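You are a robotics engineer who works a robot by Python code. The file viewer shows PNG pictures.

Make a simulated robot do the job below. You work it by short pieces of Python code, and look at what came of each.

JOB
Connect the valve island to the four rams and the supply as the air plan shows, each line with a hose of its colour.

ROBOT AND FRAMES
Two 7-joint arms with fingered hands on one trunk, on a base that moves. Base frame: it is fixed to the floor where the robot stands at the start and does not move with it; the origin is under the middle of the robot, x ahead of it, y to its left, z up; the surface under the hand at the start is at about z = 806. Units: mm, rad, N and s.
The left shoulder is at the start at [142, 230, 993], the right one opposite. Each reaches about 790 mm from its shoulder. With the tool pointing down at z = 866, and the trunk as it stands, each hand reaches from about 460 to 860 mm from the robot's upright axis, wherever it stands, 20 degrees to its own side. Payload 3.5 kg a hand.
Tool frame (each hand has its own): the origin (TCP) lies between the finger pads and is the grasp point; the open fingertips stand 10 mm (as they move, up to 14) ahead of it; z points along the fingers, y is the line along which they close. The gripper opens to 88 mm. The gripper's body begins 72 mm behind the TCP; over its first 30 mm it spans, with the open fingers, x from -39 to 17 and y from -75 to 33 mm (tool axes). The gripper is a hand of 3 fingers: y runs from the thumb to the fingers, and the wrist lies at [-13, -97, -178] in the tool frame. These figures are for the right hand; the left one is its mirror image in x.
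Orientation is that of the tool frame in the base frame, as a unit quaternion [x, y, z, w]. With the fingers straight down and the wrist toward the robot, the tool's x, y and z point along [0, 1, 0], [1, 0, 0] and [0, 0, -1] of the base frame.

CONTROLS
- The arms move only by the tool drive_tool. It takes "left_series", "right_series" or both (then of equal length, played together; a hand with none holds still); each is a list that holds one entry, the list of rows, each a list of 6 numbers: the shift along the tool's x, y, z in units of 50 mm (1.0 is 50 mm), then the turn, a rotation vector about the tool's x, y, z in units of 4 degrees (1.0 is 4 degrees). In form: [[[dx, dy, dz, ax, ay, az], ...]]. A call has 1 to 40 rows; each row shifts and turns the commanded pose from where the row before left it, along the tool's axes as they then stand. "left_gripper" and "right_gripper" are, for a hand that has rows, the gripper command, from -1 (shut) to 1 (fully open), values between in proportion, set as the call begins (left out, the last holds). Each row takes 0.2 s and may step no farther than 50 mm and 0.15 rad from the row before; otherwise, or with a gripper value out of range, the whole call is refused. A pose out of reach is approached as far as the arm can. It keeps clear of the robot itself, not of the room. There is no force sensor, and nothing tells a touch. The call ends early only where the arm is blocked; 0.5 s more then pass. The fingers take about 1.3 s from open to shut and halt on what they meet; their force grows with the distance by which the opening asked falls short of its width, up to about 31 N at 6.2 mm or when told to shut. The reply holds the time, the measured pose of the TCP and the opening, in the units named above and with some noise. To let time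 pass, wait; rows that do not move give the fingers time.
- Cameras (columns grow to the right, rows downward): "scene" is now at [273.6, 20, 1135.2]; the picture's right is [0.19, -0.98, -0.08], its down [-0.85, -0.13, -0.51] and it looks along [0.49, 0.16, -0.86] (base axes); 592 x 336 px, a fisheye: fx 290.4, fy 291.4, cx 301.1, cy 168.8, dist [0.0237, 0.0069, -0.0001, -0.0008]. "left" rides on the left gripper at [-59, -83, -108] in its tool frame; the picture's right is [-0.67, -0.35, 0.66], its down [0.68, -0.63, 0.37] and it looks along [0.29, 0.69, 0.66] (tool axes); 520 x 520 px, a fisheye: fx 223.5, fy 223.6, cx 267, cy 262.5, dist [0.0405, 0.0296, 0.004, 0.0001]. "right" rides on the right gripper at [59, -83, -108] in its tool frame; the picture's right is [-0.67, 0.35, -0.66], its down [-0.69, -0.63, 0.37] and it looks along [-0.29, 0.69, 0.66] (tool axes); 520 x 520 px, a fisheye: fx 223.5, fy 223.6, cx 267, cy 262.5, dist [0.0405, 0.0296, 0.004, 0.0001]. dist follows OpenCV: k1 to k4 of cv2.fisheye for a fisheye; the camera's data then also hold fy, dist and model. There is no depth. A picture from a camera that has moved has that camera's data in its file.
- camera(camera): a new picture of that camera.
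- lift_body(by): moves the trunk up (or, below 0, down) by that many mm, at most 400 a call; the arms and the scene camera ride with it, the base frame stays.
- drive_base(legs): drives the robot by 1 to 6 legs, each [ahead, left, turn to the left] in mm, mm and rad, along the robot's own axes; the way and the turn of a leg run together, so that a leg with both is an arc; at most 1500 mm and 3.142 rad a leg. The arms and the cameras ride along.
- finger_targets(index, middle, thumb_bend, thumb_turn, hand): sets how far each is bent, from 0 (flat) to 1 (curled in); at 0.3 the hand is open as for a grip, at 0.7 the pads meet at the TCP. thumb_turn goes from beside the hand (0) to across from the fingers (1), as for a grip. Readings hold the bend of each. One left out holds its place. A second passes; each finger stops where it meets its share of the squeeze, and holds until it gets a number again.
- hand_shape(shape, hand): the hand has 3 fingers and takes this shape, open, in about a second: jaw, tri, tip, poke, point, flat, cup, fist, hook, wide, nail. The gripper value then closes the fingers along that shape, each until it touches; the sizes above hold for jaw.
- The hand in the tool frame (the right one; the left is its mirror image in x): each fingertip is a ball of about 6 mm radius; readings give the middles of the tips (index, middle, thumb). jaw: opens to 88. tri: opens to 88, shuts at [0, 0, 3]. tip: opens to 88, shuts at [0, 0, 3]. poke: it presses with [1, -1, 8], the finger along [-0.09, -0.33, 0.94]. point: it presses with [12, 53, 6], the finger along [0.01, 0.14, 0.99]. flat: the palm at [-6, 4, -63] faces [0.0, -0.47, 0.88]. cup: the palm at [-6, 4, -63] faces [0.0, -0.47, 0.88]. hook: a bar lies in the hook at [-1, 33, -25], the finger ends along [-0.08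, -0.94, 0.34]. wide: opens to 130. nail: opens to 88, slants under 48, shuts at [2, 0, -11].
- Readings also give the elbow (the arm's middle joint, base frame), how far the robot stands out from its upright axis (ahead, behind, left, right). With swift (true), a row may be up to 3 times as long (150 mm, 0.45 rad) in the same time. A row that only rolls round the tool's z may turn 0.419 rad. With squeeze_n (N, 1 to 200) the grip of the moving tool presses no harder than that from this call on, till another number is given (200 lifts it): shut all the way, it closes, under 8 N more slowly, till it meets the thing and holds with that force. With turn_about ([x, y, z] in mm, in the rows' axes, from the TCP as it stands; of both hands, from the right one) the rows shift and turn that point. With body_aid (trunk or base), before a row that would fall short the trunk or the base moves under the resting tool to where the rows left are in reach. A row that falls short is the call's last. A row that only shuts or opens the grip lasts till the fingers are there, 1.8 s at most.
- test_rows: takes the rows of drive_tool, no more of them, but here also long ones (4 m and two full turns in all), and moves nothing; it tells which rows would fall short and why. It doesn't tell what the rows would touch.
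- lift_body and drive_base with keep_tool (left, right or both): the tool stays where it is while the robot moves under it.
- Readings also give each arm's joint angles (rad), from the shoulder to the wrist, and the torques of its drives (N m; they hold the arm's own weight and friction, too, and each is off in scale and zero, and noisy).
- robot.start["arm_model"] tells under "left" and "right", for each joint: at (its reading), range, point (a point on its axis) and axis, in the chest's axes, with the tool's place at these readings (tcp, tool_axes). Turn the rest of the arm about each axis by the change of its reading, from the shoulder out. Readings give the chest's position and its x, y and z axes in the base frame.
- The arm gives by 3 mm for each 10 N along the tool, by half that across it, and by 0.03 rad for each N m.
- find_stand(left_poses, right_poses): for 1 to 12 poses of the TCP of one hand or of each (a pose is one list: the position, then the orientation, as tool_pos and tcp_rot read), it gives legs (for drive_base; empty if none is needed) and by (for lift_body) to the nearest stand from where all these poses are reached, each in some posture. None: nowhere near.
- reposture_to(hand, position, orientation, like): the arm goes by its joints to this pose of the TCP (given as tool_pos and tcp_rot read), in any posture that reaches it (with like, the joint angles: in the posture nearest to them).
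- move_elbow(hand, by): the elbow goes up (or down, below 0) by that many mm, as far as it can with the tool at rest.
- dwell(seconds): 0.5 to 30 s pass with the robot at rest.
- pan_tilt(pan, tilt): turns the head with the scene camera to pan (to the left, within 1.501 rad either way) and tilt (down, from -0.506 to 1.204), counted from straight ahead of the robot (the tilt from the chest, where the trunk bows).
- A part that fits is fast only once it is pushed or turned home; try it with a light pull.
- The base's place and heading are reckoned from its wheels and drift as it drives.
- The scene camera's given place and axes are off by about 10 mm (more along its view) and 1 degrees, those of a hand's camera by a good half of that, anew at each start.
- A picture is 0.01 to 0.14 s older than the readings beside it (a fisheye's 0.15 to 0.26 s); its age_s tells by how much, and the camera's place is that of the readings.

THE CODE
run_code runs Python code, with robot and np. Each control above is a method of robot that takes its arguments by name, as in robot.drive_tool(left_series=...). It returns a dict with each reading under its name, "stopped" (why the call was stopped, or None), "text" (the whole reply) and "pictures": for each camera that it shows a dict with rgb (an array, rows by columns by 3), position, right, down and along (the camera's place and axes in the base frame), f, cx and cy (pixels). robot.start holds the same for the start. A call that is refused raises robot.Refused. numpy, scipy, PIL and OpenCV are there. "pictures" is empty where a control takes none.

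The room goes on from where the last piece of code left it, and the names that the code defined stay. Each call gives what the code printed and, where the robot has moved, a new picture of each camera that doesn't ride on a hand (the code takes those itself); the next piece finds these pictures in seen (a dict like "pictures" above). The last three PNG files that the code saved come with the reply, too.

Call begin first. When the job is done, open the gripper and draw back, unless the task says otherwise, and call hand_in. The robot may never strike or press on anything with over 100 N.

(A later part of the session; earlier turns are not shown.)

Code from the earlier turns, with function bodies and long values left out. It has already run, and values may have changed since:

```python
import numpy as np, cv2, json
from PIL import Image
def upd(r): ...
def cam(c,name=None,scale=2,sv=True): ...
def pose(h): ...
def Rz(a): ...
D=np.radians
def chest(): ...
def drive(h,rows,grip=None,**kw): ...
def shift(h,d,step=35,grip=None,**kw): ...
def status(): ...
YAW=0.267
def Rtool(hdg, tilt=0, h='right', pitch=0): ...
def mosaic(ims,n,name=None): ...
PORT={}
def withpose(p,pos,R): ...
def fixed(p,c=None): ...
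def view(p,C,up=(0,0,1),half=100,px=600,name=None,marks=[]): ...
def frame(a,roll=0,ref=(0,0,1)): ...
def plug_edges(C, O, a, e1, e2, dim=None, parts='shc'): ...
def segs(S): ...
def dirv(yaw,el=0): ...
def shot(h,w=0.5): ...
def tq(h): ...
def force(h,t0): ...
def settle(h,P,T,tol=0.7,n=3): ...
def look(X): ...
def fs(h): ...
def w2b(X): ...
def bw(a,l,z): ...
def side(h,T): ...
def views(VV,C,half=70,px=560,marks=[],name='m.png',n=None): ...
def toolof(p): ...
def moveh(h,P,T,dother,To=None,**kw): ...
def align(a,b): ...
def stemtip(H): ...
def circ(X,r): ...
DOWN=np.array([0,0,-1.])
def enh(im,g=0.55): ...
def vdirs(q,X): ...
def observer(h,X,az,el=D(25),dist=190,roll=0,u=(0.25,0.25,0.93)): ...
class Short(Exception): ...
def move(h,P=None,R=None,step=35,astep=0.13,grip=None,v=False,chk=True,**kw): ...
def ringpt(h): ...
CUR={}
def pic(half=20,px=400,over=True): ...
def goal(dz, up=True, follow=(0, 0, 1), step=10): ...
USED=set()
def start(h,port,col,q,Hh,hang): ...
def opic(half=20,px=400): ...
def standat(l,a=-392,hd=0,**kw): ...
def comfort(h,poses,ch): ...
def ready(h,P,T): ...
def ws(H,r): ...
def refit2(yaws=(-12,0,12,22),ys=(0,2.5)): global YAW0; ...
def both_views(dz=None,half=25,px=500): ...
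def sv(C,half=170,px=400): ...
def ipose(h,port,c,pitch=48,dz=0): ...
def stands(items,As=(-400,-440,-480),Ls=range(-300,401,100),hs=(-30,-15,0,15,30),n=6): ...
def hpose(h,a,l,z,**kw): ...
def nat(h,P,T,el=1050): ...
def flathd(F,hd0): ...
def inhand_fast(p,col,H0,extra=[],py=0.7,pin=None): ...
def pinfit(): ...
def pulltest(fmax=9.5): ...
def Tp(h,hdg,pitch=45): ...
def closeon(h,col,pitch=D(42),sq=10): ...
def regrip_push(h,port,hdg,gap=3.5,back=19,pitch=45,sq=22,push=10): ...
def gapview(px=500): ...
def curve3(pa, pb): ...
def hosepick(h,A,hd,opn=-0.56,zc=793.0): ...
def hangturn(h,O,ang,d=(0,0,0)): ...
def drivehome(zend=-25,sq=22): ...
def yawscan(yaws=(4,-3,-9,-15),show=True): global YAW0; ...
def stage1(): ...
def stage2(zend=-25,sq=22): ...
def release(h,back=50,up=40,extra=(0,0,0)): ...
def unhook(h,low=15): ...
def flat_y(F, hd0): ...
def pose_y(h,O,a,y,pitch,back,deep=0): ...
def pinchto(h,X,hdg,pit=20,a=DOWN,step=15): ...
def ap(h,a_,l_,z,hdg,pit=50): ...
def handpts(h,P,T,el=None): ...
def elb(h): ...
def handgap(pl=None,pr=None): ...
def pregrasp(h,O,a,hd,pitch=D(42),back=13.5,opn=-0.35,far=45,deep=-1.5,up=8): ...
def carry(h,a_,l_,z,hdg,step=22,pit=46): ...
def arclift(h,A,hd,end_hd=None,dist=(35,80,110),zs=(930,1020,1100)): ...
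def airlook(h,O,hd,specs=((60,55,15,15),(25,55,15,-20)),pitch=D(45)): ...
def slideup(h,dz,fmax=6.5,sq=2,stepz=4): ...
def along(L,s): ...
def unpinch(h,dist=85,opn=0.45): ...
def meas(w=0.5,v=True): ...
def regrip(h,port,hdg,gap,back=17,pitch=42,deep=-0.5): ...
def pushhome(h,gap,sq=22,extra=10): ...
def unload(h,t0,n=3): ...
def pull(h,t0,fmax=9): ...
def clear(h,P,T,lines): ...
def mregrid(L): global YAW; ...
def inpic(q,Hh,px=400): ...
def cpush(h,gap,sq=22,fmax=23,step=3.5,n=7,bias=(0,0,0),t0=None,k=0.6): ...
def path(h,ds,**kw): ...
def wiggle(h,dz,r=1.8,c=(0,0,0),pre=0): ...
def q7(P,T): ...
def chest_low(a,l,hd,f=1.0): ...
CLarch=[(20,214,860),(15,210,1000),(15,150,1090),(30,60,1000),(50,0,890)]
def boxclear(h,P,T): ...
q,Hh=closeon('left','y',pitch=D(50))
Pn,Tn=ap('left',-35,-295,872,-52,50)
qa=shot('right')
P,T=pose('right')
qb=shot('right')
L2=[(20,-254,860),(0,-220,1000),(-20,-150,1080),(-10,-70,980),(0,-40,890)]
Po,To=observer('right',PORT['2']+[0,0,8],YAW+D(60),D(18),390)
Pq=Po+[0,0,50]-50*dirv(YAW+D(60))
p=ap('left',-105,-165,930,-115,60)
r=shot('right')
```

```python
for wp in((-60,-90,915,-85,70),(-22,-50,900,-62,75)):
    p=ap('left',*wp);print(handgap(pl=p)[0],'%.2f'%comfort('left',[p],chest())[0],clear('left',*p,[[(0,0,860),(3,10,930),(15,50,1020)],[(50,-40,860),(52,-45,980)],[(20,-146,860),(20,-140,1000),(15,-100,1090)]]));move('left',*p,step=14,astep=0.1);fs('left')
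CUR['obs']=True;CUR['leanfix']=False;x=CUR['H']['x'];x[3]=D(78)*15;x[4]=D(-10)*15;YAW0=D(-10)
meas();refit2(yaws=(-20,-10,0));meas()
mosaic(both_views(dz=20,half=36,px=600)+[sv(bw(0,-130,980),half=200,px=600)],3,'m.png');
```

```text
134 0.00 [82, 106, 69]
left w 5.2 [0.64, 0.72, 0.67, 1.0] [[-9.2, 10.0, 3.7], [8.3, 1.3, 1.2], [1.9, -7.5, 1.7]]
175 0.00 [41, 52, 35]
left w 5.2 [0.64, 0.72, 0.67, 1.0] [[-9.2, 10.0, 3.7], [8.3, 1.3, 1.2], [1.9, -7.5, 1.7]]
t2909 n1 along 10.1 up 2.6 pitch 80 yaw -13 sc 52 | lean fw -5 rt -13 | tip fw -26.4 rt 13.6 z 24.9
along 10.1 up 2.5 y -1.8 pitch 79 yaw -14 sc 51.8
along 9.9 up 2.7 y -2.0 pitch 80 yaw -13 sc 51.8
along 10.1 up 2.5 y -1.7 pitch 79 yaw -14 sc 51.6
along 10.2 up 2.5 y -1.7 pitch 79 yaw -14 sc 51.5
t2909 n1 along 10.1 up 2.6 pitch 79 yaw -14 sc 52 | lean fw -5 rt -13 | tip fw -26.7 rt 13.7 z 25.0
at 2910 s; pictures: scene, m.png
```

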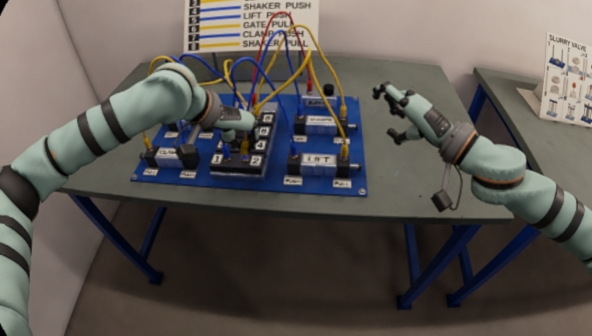

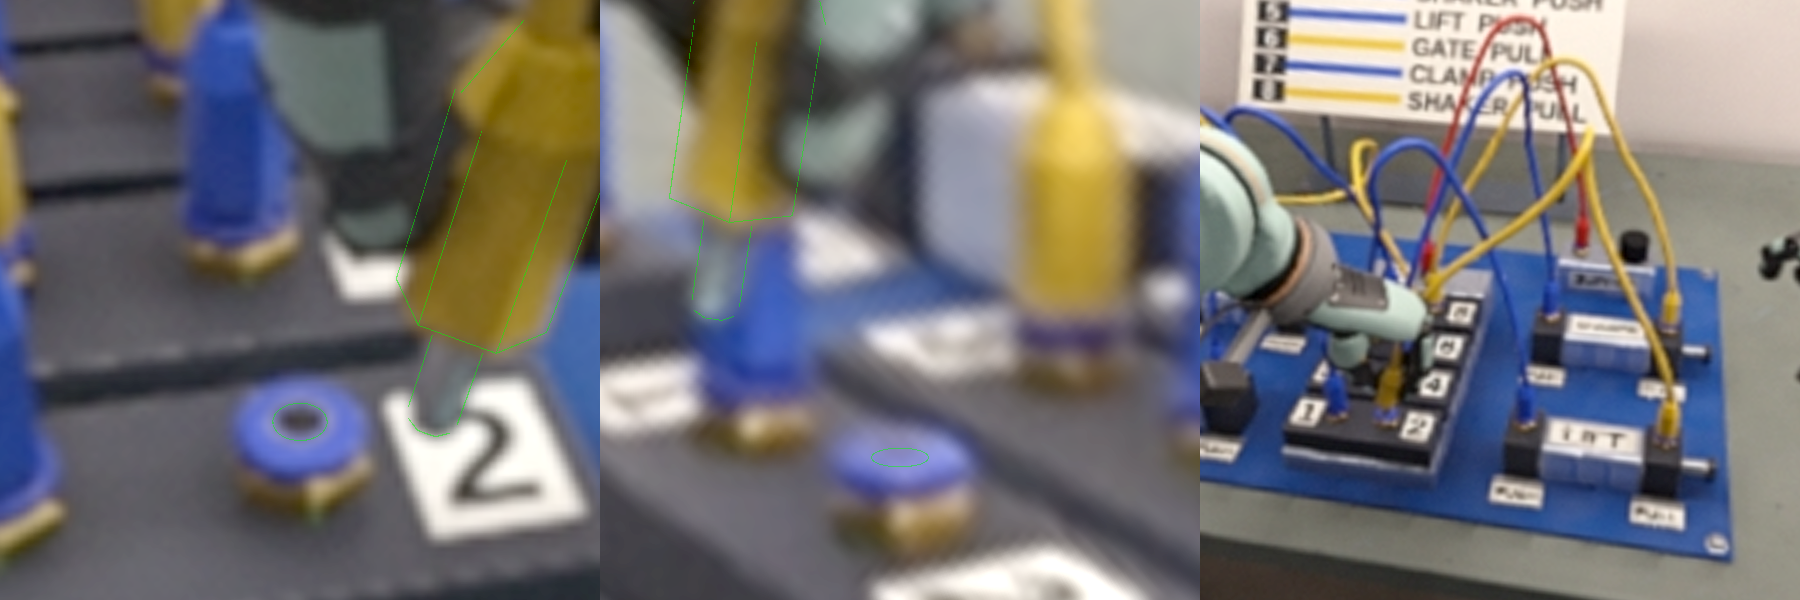

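```python
c=CUR;P,T=toolof(c['q']);tt=stemtip(c['H']);Tu=align(T@c['H']['F'][0],DOWN)@T;X=PORT['2']
h0=np.degrees(np.arctan2(Tu[1,1],Tu[0,1])-YAW);print(h0)
OB=[[(0,0,860),(0,0,890),(4,12,930),(15,50,1020)],[(50,-40,860),(50,-40,890),(54,-48,980)],[(20,-146,860),(20,-140,1000),(15,-100,1090)],[(50,0,860),(50,0,890),(42,20,960)]]
for dh in(-10,0,10,20,30):
    Tn=Rz(D(dh))@Tu;Pn=X+[0,0,-8]-Tn@tt;print(round(h0+dh),clear('left',Pn,Tn,OB),'%.2f'%comfort('left',[(Pn,Tn)],chest())[0])
```

```text
-61.65264735675337
-72 [-2, 25, 49, 31] 0.05
-62 [5, 22, 51, 35] 0.00
-52 [12, 19, 54, 38] 0.00
-42 [15, 13, 59, 40] 0.00
-32 [17, 7, 64, 38] 0.00
at 2910 s; pictures: none, as the robot has not moved
```

```python
P0,T0=pose('left');dR=Rz(D(13))@Tu@T.T
move('left',P0+X+[0,0,11]-dR@T@tt-P,dR@T0,step=6,astep=0.06);meas();fs('left')
e=c['e'];goal(5.5,up=False,step=4);meas()
mosaic(both_views(dz=10,half=22),2,'m.png');
```

```text
t2912 n1 along 11.2 up 2.5 pitch 80 yaw -14 sc 59 | lean fw -0 rt -1 | tip fw -0.1 rt -0.1 z 11.2
left w 5.2 [0.64, 0.72, 0.67, 1.0] [[-9.2, 10.0, 3.7], [8.3, 1.3, 1.2], [1.9, -7.5, 1.7]]
t2913 n1 along 11.2 up 2.2 pitch 82 yaw -14 sc 56 | lean fw 1 rt -2 | tip fw 0.9 rt -1.2 z 6.4
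at 2913 s; pictures: scene, m.png
```

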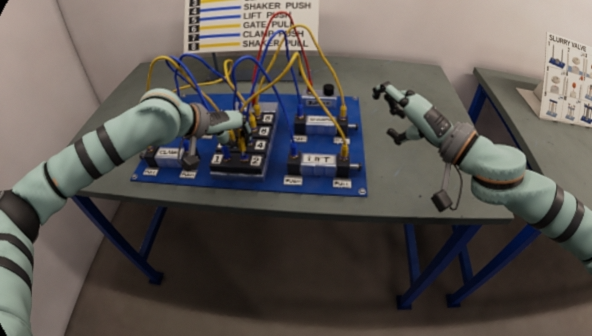

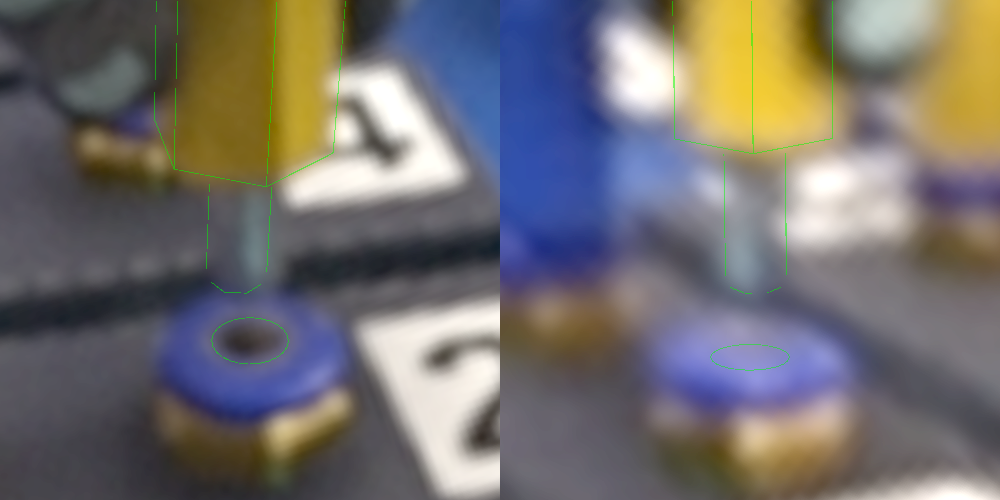

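```python
c['t0']=tq('left');t0=c['t0'];c['z0']=pose('left')[0][2]-6.4;c['far']=False;cor=0.5*c['rt']-0.3*c['fw']
path('left',[cor+[0,0,-z] for z in(2,4,4.5,6,7.5,9.5,11.5)])
meas();print('hz',pose('left')[0][2]-c['z0'],force('left',t0))
mosaic([pic(),pic(14,over=False),opic(14)],3,'m.png');fs('left')
```

```text
t2916 n0 along 11.4 up 2.7 pitch 86 yaw -10 sc 57 | lean fw 7 rt -4 | tip fw 3.4 rt -1.1 z -4.7
hz -5.0 [ 1.  -1.7 -5.4]
left w 5.3 [0.64, 0.72, 0.67, 1.0] [[-9.2, 10.0, 3.7], [8.3, 1.3, 1.2], [3.5, -6.4, 1.2]]
at 2915 s; pictures: scene, m.png
```

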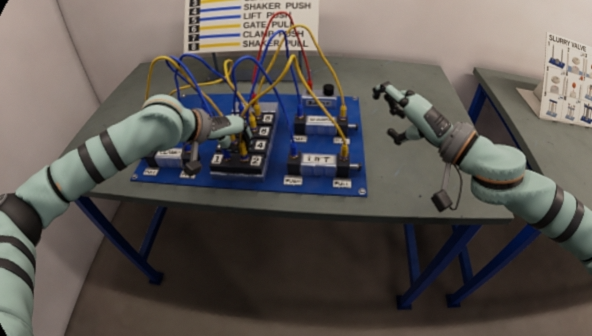

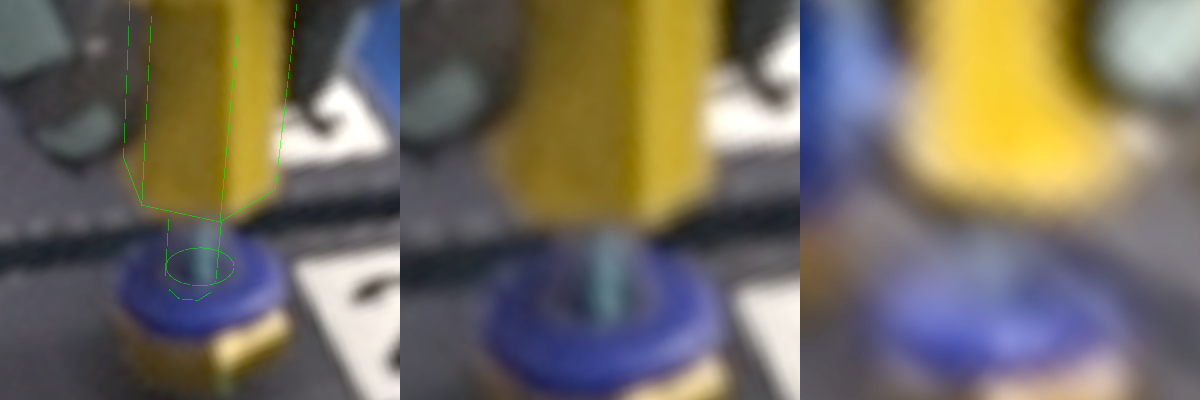

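```python
X=PORT['2'];P0,T0=pose('left');s_=side('left',T0)
wiggle('left',4,r=0.9,pre=2,c=-0.6*s_);print(pose('left')[0]-P0,force('left',t0));fs('left')
mosaic(gapview(),2,'m.png');pinfit()
```

```text
[ 1.4 -1.2 -3.2] [ 0.8 -2.4 -8.7]
left w 5.3 [0.65, 0.72, 0.67, 1.0] [[-9.2, 10.0, 3.7], [8.3, 1.3, 1.2], [3.5, -6.4, 1.2]]
pin: along 9.9 up 3.2 y -1.9 pitch 83 yaw -17 sc 53 | lean fw -0 rt -4 | face z 8.2
at 2919 s; pictures: scene, m.png
```

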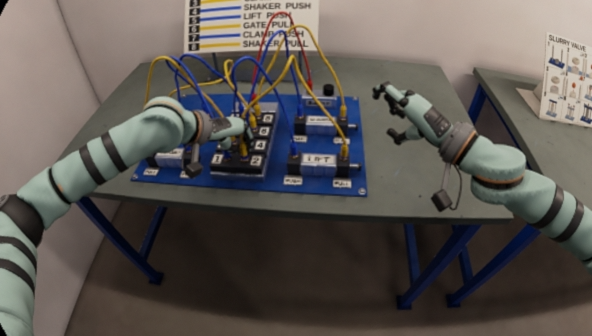

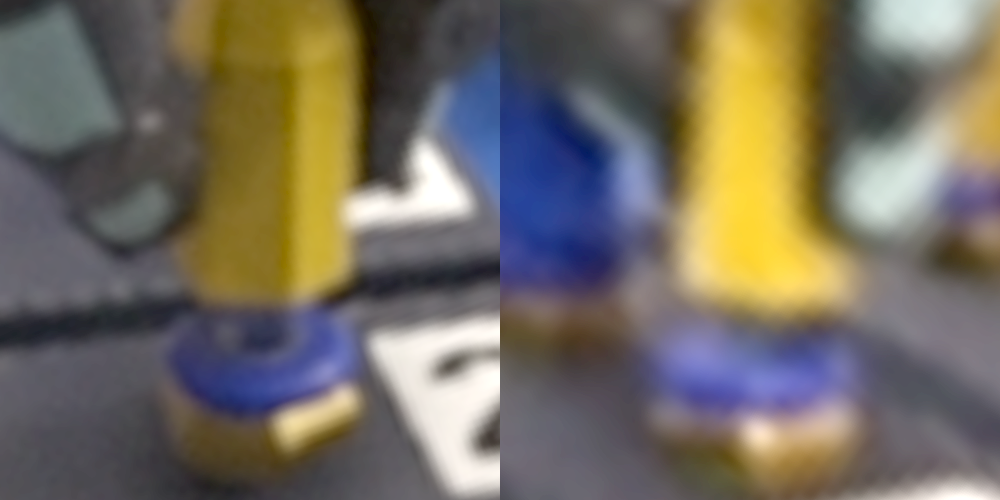

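```python
wiggle('left',3,r=1.1,pre=1,c=-1.2*c['rt']);print(pose('left')[0]-P0,force('left',t0));fs('left')
mosaic(gapview(),2,'m.png');pinfit()
```

```text
[ 1.   0.2 -6.3] [  1.8  -0.7 -11.6]
left w 5.3 [0.64, 0.72, 0.67, 1.0] [[-9.3, 11.2, 4.6], [8.1, 1.9, 0.7], [2.7, -6.2, 1.6]]
pin: along 8.1 up 3.2 y -2.2 pitch 80 yaw -15 sc 54 | lean fw -0 rt -2 | face z 6.4
at 2922 s; pictures: scene, m.png
```

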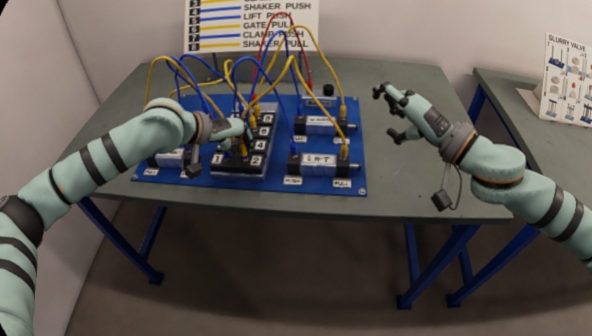

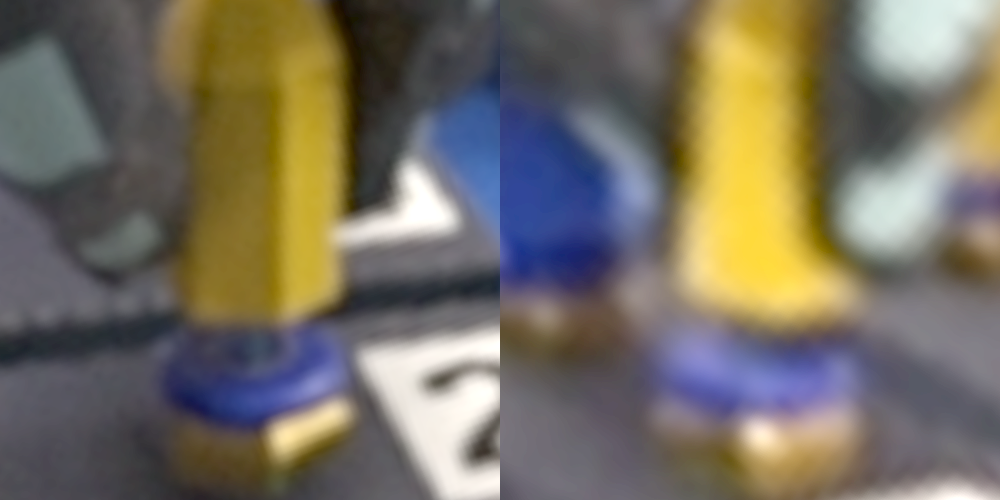

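```python
shift('left',[0,0,2.5]);drive('left',[[0]*6],-0.42,squeeze_n=10);qa=shot('left')
O=X+[0,0,6]
Pg,Tg=pose_y('left',O,DOWN,dirv(YAW+D(-55)),D(46),14.5,-0.5);print(clear('left',Pg,Tg,OB))
move('left',Pg+2*side('left',Tg),Tg,step=5,astep=0.06);q=shot('left');r=withpose(fixed(cam('right')),*CUR['rpose'])
mosaic([enh(view(qa,O+[0,0,8],half=28,px=500),0.65)]+[enh(view(k,O+[0,0,8],half=28,px=500,marks=[circ(X,3.5)]+segs(plug_edges(k['position'],O,*frame(DOWN,0,(1,0,0)),parts='hc'))),0.65) for k in(q,r)],3,'m.png');print(toolof(q)[0]-Pg,CUR['corr'])
```

```text
[18, 26, 33, 53]
[-0.  -3.1 -0.5] [-0.2 -0.2 -0.3]
at 2928 s; pictures: scene, m.png
```

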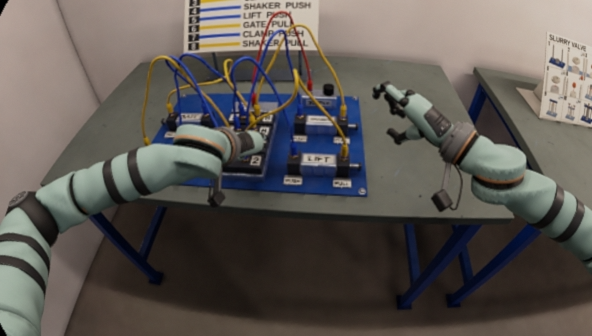

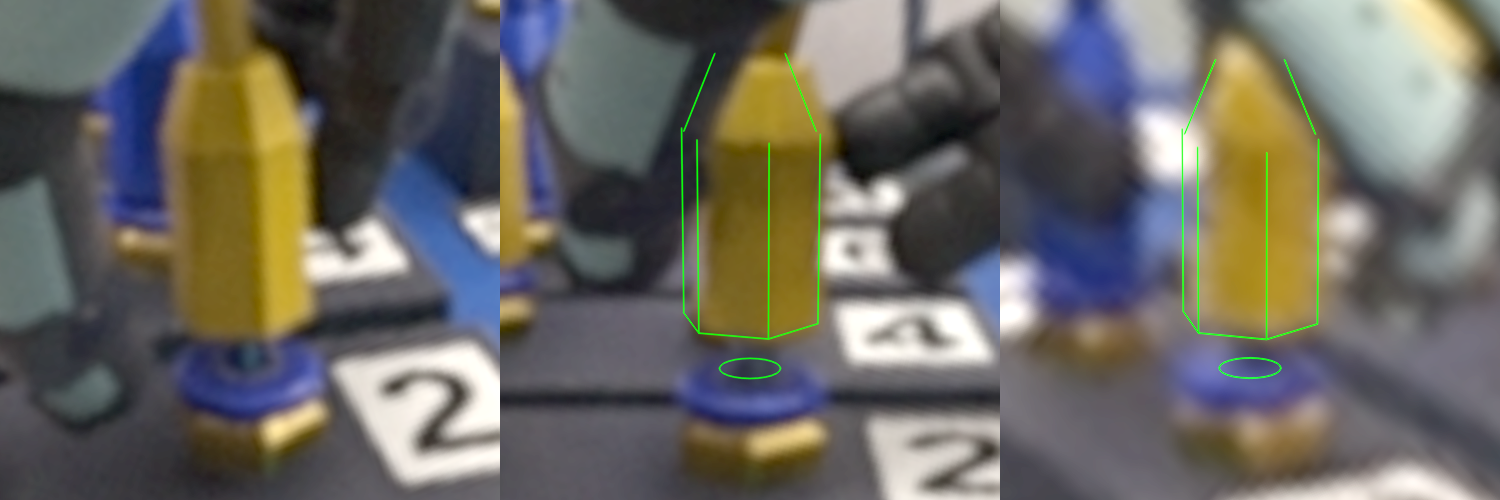

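```python
fw,rt=vdirs(q,X);shift('left',Pg+1.5*rt-toolof(q)[0],step=4)
t0=tq('left');drive('left',[[0]*6],-1,squeeze_n=10);fs('left');print(force('left',t0))
q2=shot('left');r=shot('right')
mosaic([enh(view(k,O+[0,0,8],half=28,px=500),0.65) for k in (q2,r)],2,'m.png');
```

```text
left w 9.0 [0.68, 0.66, 0.65, 1.0] [[-8.1, 8.9, 3.0], [7.1, 10.0, 4.7], [-1.7, -12.9, 2.0]]
[-2.2  0.6  1.5]
at 2931 s; pictures: scene, m.png
```

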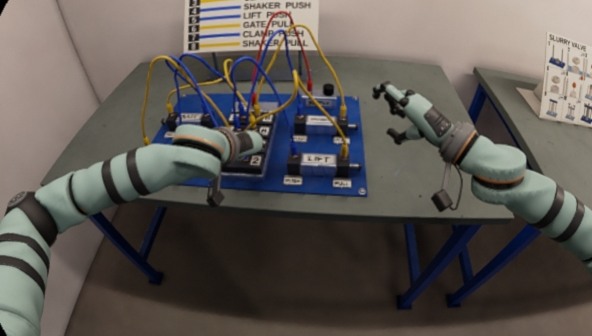

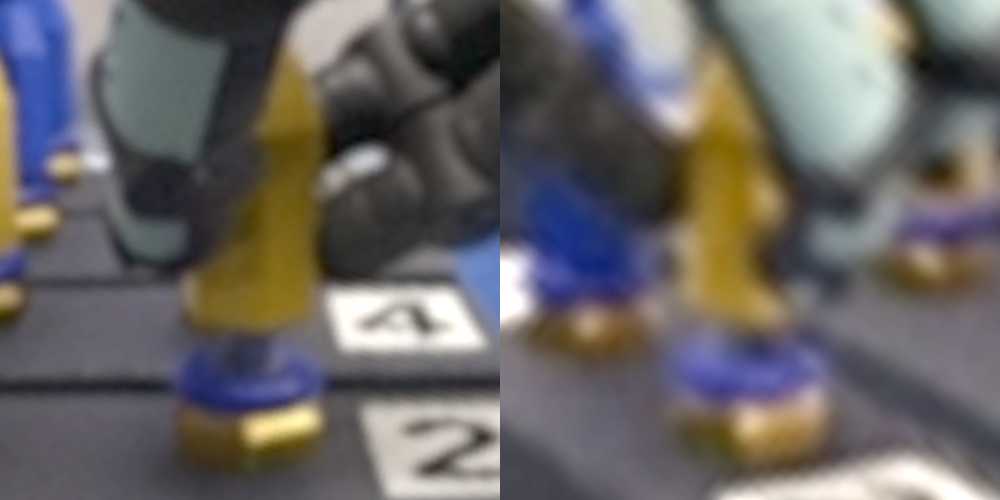

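```python
P0,T0=pose('left');s_=side('left',T0);drive('left',[[0]*6],-1,squeeze_n=16)
for i in range(3):
    wiggle('left',3.5,r=1.4,pre=3.5 if i==0 else 1,c=-(1.3 if i==0 else 0.4)*s_);P=pose('left')[0];F_=force('left',t0);print(P-P0,F_);fs('left')
    if F_[2]<-18 or P0[2]-P[2]>9:break
q2=shot('left');r=shot('right')
mosaic([enh(view(k,X+[0,0,12],half=26,px=500),0.65) for k in (q2,r)],2,'m.png');
```

```text
[ 0.9  0.6 -2.7] [-1.1  1.2 -7.1]
left w 7.1 [0.7, 0.67, 0.65, 1.0] [[-6.9, 6.8, 1.9], [5.9, 9.2, 3.2], [0.0, -10.7, 1.6]]
[ 0.4  0.4 -7.2] [ 1.9  0.6 -8.2]
left w 7.8 [0.7, 0.68, 0.65, 1.0] [[-6.9, 6.7, 2.6], [7.5, 9.4, 3.3], [-1.2, -10.8, 2.4]]
[ 1.7 -0.1 -8.6] [  3.7  -0.  -13.1]
left w 6.7 [0.7, 0.69, 0.65, 1.0] [[-7.2, 6.4, 2.2], [5.7, 8.8, 3.2], [-0.1, -11.8, 2.2]]
at 2941 s; pictures: scene, m.png
```

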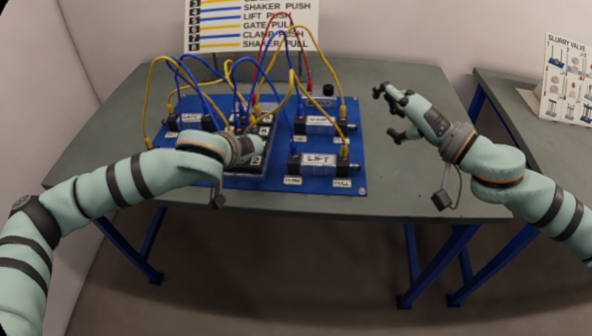

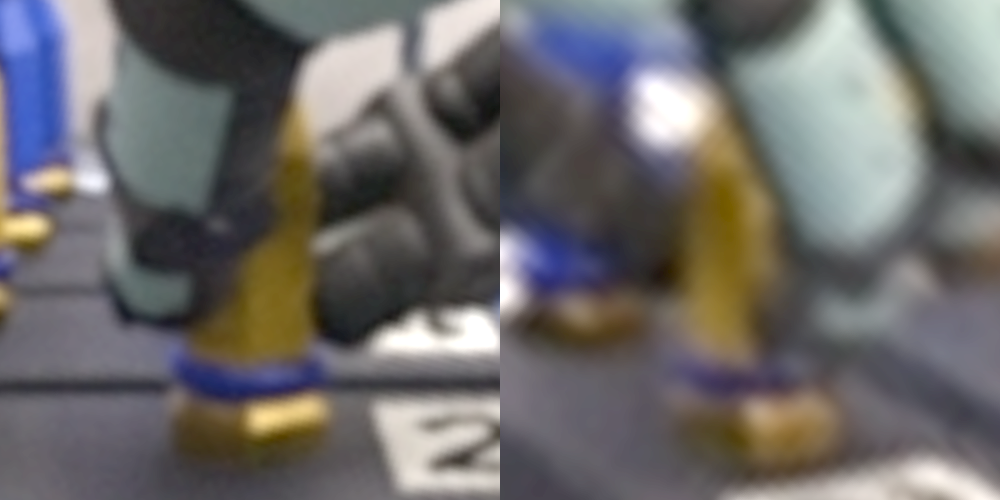

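```python
shift('left',[0,0,-2.5],step=2);print(pose('left')[0]-P0,force('left',t0))
unload('left',t0);q5=pull('left',t0);fs('left')
drive('left',[[0]*6],-0.38,squeeze_n=10);q6=shot('left')
P,T=pose('left');move('left',P+24*side('left',T)+[0,0,6],T,step=8);P,T=pose('left');move('left',P-70*dirv(YAW)+20*side('left',T)+[0,0,15],T,step=15);r=shot('right')
USED.add('2')
mosaic([enh(view(k,X+[0,0,12],half=26,px=500),0.65) for k in (q5,q6,r)],3,'m.png');
```

```text
[ 1.6 -0.1 -9.1] [  6.2  -1.7 -19.5]
unloaded [ 4.4 -0.2 -5.1]
 pull dz 0.9 Fz 0.8; pull dz 1.3 Fz 3.3; pull dz 1.7 Fz 7.6; pull dz 2.6 Fz 11.8;left w 6.4 [0.67, 0.67, 0.66, 1.0] [[-8.6, 9.1, 2.5], [5.3, 9.4, 3.4], [-2.6, -9.8, 1.8]]
at 2952 s; pictures: scene, m.png
```

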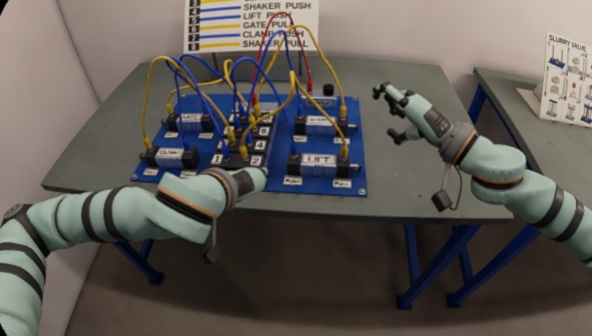

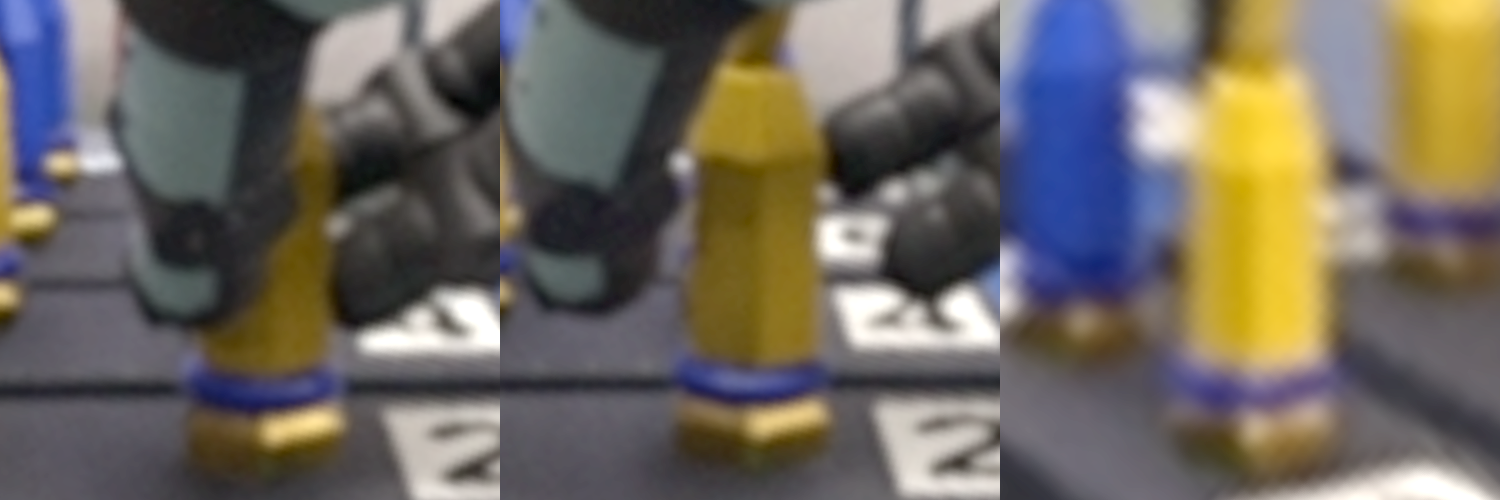

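```python
SH=[]
move('left',*ap('left',-110,-70,900,-60,42));SH.append(shot('left'))
move('left',*ap('left',-110,-10,905,-45,42));SH.append(shot('left'))
# right hand looks in from the right side
Po,To=observer('right',bw(130,-140,865),YAW+D(55),D(14),360);print(w2b(Po),Po[2])
move('right',Po,To);SH.append(shot('right'))
Po,To=observer('right',bw(200,-140,865),YAW+D(62),D(14),340);print(w2b(Po),Po[2],clear('right',Po,To,[[(160,-254,860),(160,-240,960),(160,-150,1090)],[(20,-254,860),(10,-220,1000)]]))
try:move('right',Po,To);SH.append(shot('right'))
except Short as e:print(e)
def plugshots(ks,SH,px=250):
    rows=[]
    for q in SH:
        row=[]
        for k in ks:
            im=enh(view(q,PORT[k]+[0,0,12],half=26,px=px),0.65);cv2.putText(im,'%s %d'%(k,np.linalg.norm(q['position']-PORT[k])),(4,18),0,0.6,(0,255,0),2);row.append(im)
        rows+=row
    mosaic(rows,len(ks),'m.png')
plugshots(['LL','LS','SL','SS','SUP','P','8','6'],SH)
```

```text
[  70.7 -378.7    0. ] 992.8754283823622
[ 179.3 -367.     0. ] 988.0369904703689 [111, 178]
right hand would fall short: row 4 (row 4: the arm is stretched; short by 6.0 mm and 0.0 rad; the last pose is in reach with the trunk moved by -100.0 mm; with body_aid the robot looks for a place from which the rows are in reach)
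at 2956 s; pictures: scene, m.png
```

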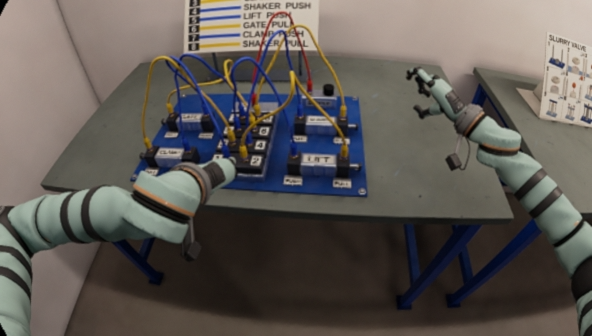

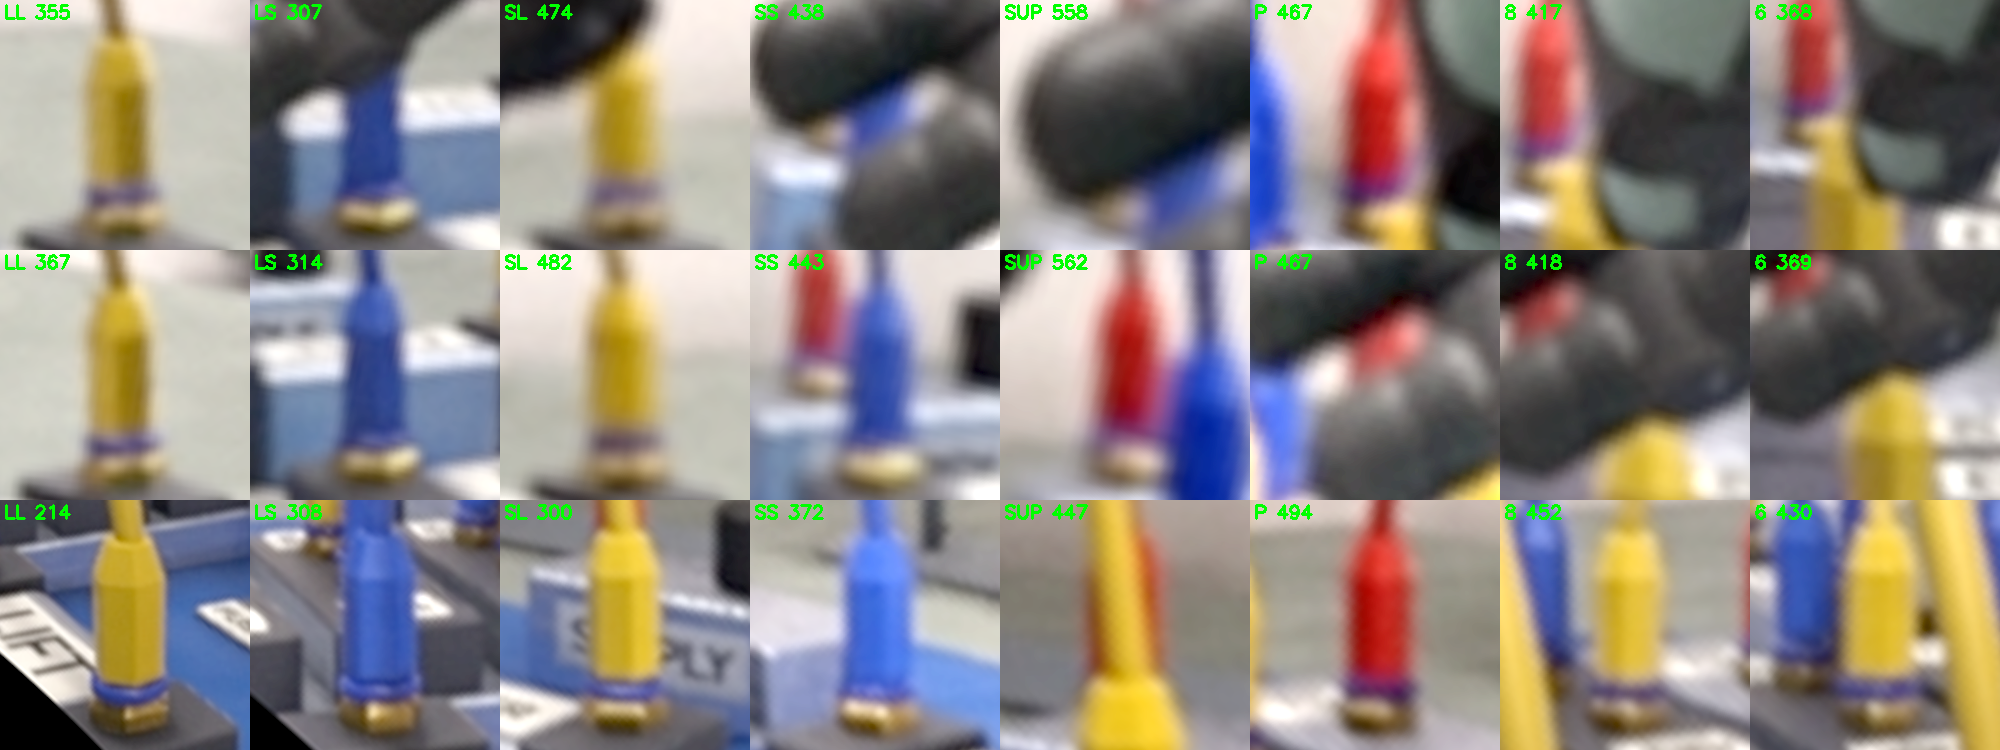

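```python
P,T=pose('right');move('right',bw(-40,-400,1040),T);move('right',bw(-140,-400,1060),Rtool(YAW+D(35),0,'right',D(-30)))
move('left',*ap('left',-150,40,930,-55,45))
standat(110,a=-600);look(bw(60,60,900))
upd(robot.hand_shape(shape='tri',hand='right'));drive('right',[[0]*6],-0.35,squeeze_n=10)
nat('right',*ap('right',-140,-60,1000,70,48),el=1050);move('right',*ap('right',-90,40,905,75,44))
Po,To=observer('left',bw(100,80,865),YAW+D(-58),D(14),360);print(w2b(Po),Po[2],clear('left',Po,To,[CLarch]))
move('left',bw(-100,380,1020),pose('left')[1]);ready('left',Po-60*dirv(YAW+D(-58))+[0,0,30],To);move('left',Po,To)
SH=[shot('right'),shot('left')]
plugshots(['1','2','3','4','5'],SH,px=300);M1=np.array(Image.open('m.png'))
plugshots(['7','CS','CL','GS','GL'],SH,px=300);Image.fromarray(np.vstack([M1,np.array(Image.open('m.png'))])).save('m.png')
```

```text
base [-221.5, -21.5, 0.292] want [-222.36, -23.4, 0.29]
nat err 0.0138 [ 0.8  0.6 -0.1  2.5  1.6 -2.3  0.3]
right like [0.79, 0.59, -0.06, 2.46, 1.62, -2.29, 0.31] got [0.935, 1.185, -0.384, 2.51, 1.452, -1.611, 0.379] [ 265.3  -54.9 1013. ]
[ 51.1 323.1   0. ] 993.002432115417 [96]
LOW ELBOW left [-130.0, 439.7, 901.3]
LOW ELBOW left [-94.6, 413.8, 893.1]
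at 2977 s; pictures: scene, m.png
```

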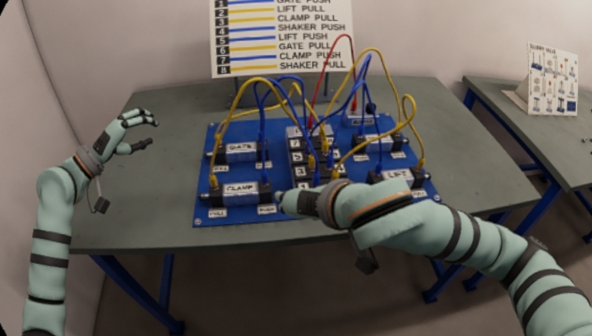

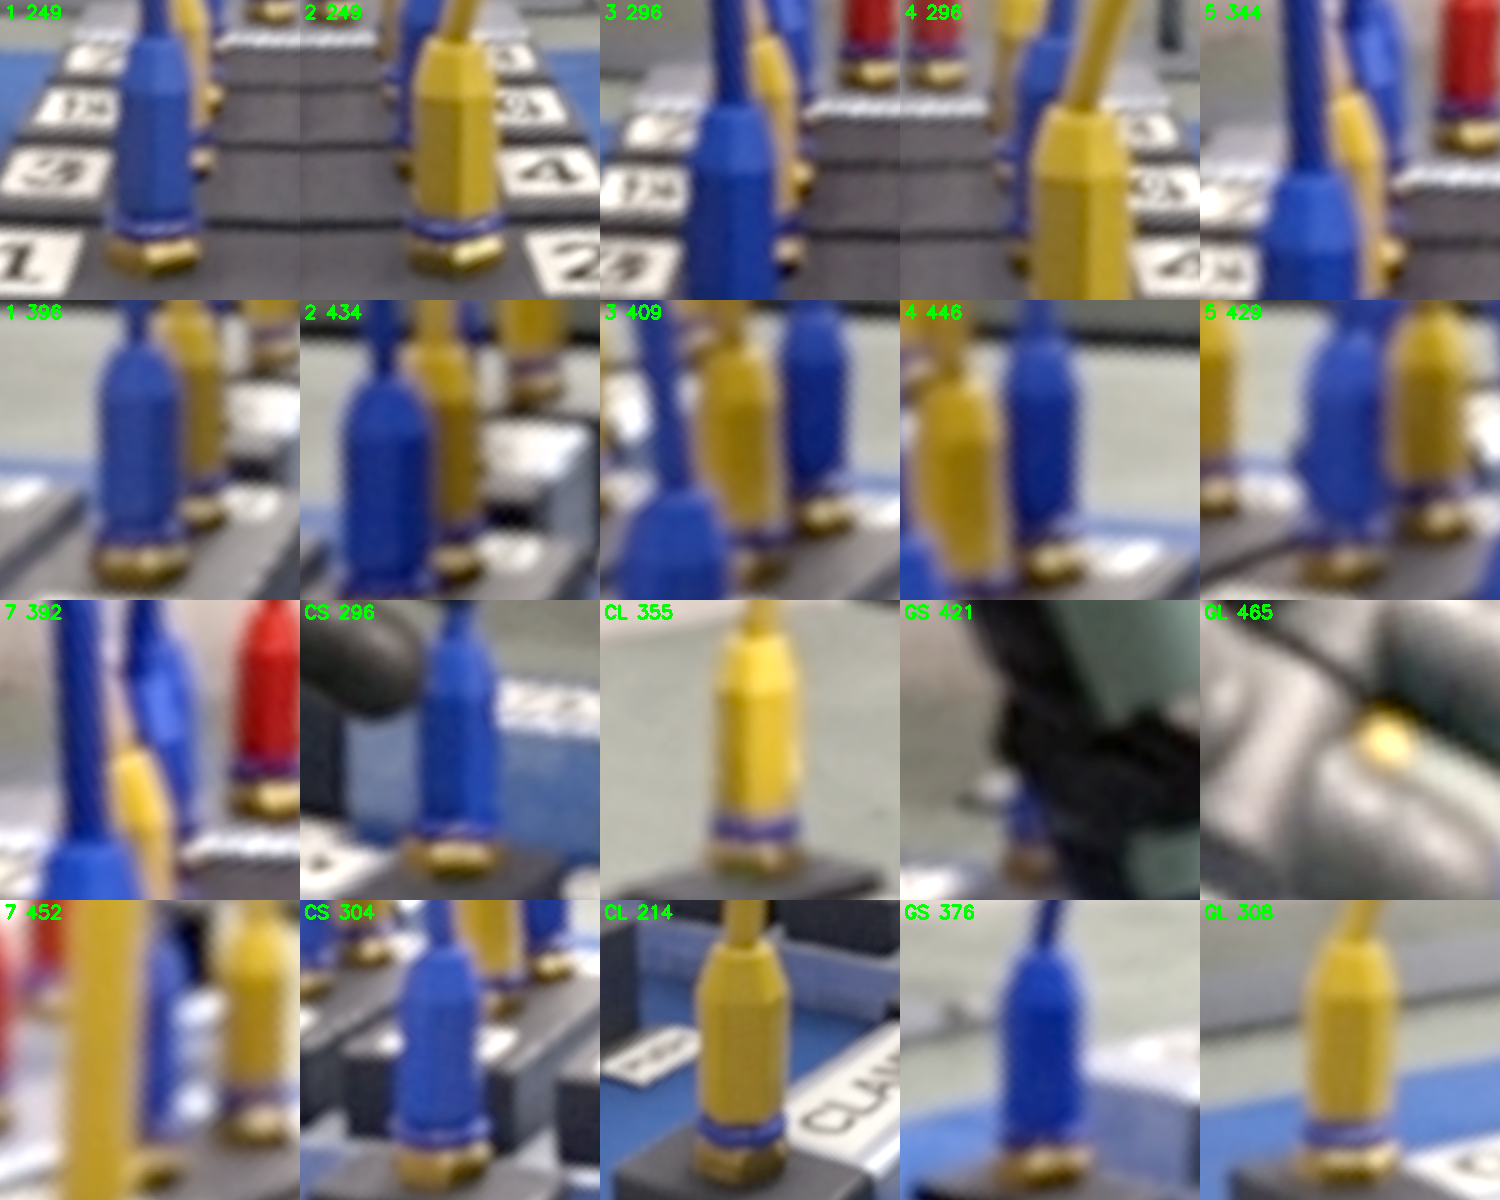

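```python
X=PORT['CS'];Pg,Tg=pose_y('right',X,DOWN,dirv(YAW+D(75)),D(44),15,-0.5);s_=side('right',Tg)
move('right',Pg+60*s_+[0,0,15],Tg);qa=shot('right');move('right',Pg+18*s_+[0,0,3],Tg,step=12);move('right',Pg,Tg,step=6);settle('right',Pg,Tg);q=shot('right');r=shot('left')
mk=lambda k:[circ(X,3.5)]+segs(plug_edges(k['position'],X,*frame(DOWN,0,(1,0,0)),parts='hc'))
mosaic([enh(view(k,X+[0,0,12],half=26,px=500,marks=mk(k)),0.65) for k in(q,r)]+[enh(view(k,PORT['7']+[0,0,12],half=26,px=500),0.65) for k in(qa,q)],4,'m.png');
```

```text
LOW ELBOW left [-98.6, 412.2, 888.2]
LOW ELBOW left [-98.6, 412.2, 888.2]
LOW ELBOW left [-98.6, 412.2, 888.2]
LOW ELBOW left [-98.6, 412.2, 888.2]
LOW ELBOW left [-98.6, 412.2, 888.2]
LOW ELBOW left [-98.6, 412.2, 888.2]
at 2983 s; pictures: scene, m.png
```

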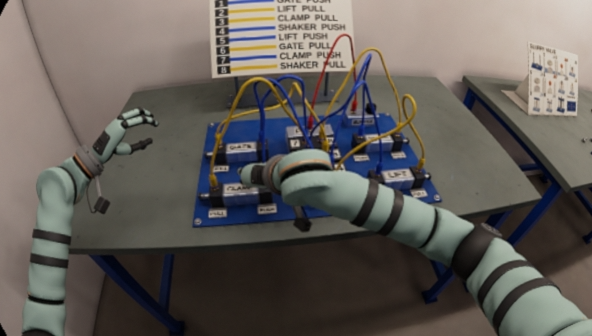

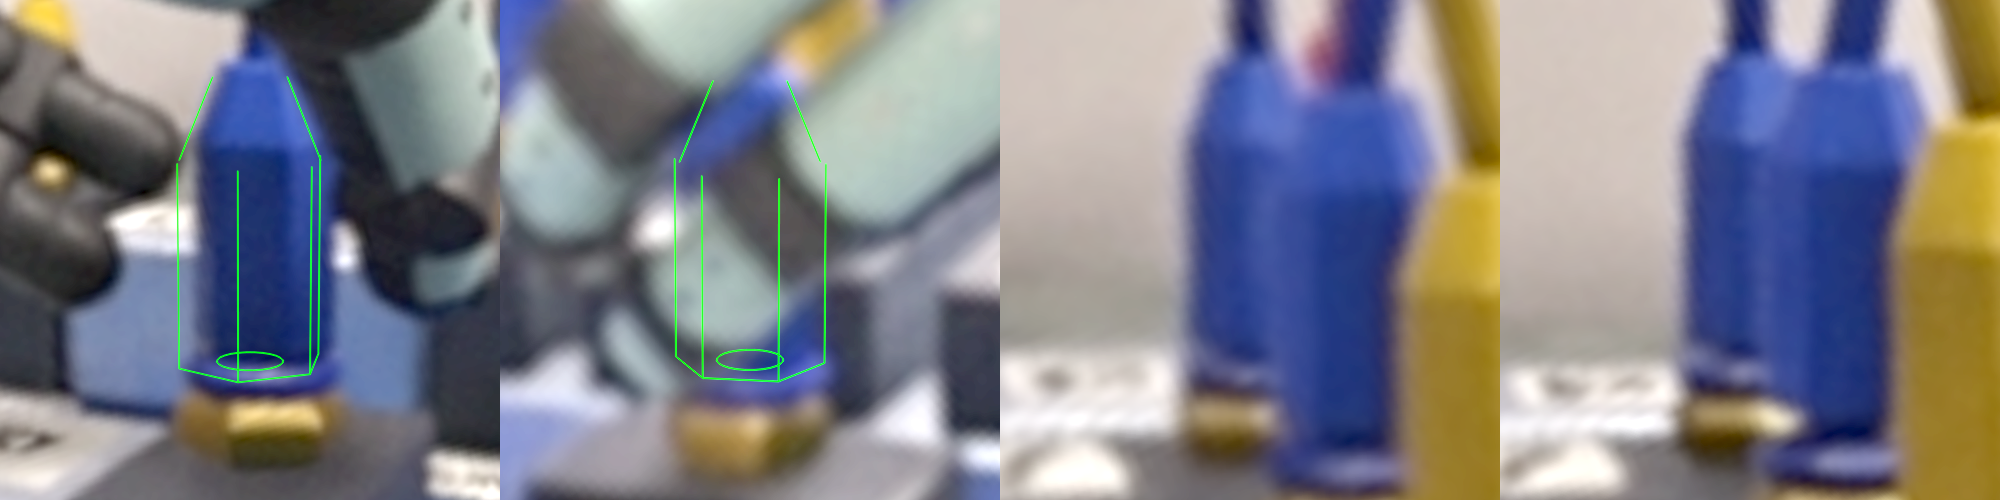

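```python
upd(robot.move_elbow(hand='left',by=120))
fw,rt=vdirs(q,X);shift('right',1.6*rt+1.0*fw+[0,0,1],step=4)
t0=tq('right');drive('right',[[0]*6],-1,squeeze_n=15);fs('right');print(force('right',t0))
P0=pose('right')[0];shift('right',[0,0,-6],step=2);print(pose('right')[0]-P0,force('right',t0));unload('right',t0)
q5=pull('right',t0);fs('right')
drive('right',[[0]*6],-0.35,squeeze_n=10);q6=shot('right')
mosaic([enh(view(k,X+[0,0,12],half=26,px=500),0.65) for k in (q5,q6)],2,'m.png');
```

```text
right w 9.0 [0.66, 0.67, 0.66, 1.0] [[7.3, 11.1, 3.7], [-7.6, 9.5, 3.1], [-0.6, -9.6, 2.6]]
[0.  3.6 0.4]
[-1.5 -0.7 -1.7] [-2.6  0.8 -9.3]
unloaded [-0.3  1.1 -2.7]
 pull dz 0.9 Fz 1.0; pull dz 2.8 Fz 5.0; pull dz 3.8 Fz 9.7;right w 8.2 [0.65, 0.7, 0.67, 1.0] [[8.3, 10.6, 2.9], [-7.8, 7.4, 2.8], [0.8, -8.8, 1.6]]
at 2995 s; pictures: scene, m.png
```

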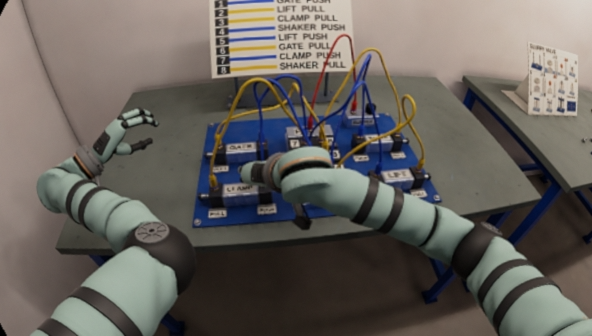

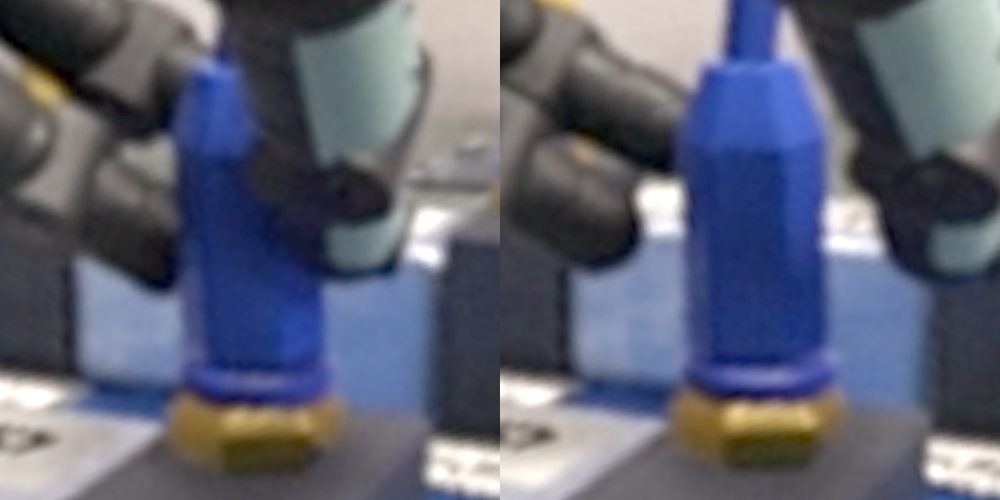

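```python
P,T=pose('right');s_=side('right',T);move('right',P+24*s_+[0,0,6],T,step=8);move('right',P+100*s_+[0,0,30],T,step=20)
move('right',*ap('right',-130,-150,990,60,55))
Pl,Tl=pose('left');move('left',Pl-110*dirv(YAW)+60*dirv(YAW+np.pi/2)+[0,0,50],Tl)
standat(0,a=-660)
for h in('left','right'):
    upd(robot.hand_shape(shape='jaw',hand=h));drive(h,[[0]*6],1.0,squeeze_n=200)
upd(robot.dwell(seconds=8));look(bw(120,-20,930));s=shot('scene');ql=shot('left');qr=shot('right');status()
print(w2b(pose('left')[0]),w2b(pose('right')[0]))
Image.fromarray(enh(view(s,bw(130,-20,990),half=380,px=1100),0.8)).save('a.png')
views([ql,qr],bw(90,-20,960),half=300,px=950,name='m.png');
```

```text
LOW ELBOW left [32.0, 235.5, 924.6]
base [-247.2, -147.8, 0.286] want [-248.57, -145.93, 0.29]
clock 3017.6; robot x, y, heading [-247.2, -147.6, 0.286]; chest position [-217.9, -136.0, 1109.4]; trunk travel left (down, up) [-188.0, 266.0]; stands out [569.0, 261.0, 469.0, 587.0]; 
left [192.0, 265.9, 1041.0] [0.751, 0.409, 0.31, 0.415] w 82.0 q [1.121, -0.129, 1.293, 1.977, 2.107, -2.604, -0.009] el [5.7, 113.9, 923.1]
right [273.7, -263.7, 1007.5] [0.111, 0.948, -0.037, 0.297] w 80.5 q [0.613, 1.264, -0.031, 2.386, 1.618, -1.585, 0.232] el [78.1, -578.2, 1037.2]
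[-120.4  269.4    0. ] [-192.9 -261.6    0. ]
at 3018 s; pictures: scene, a.png, m.png
```

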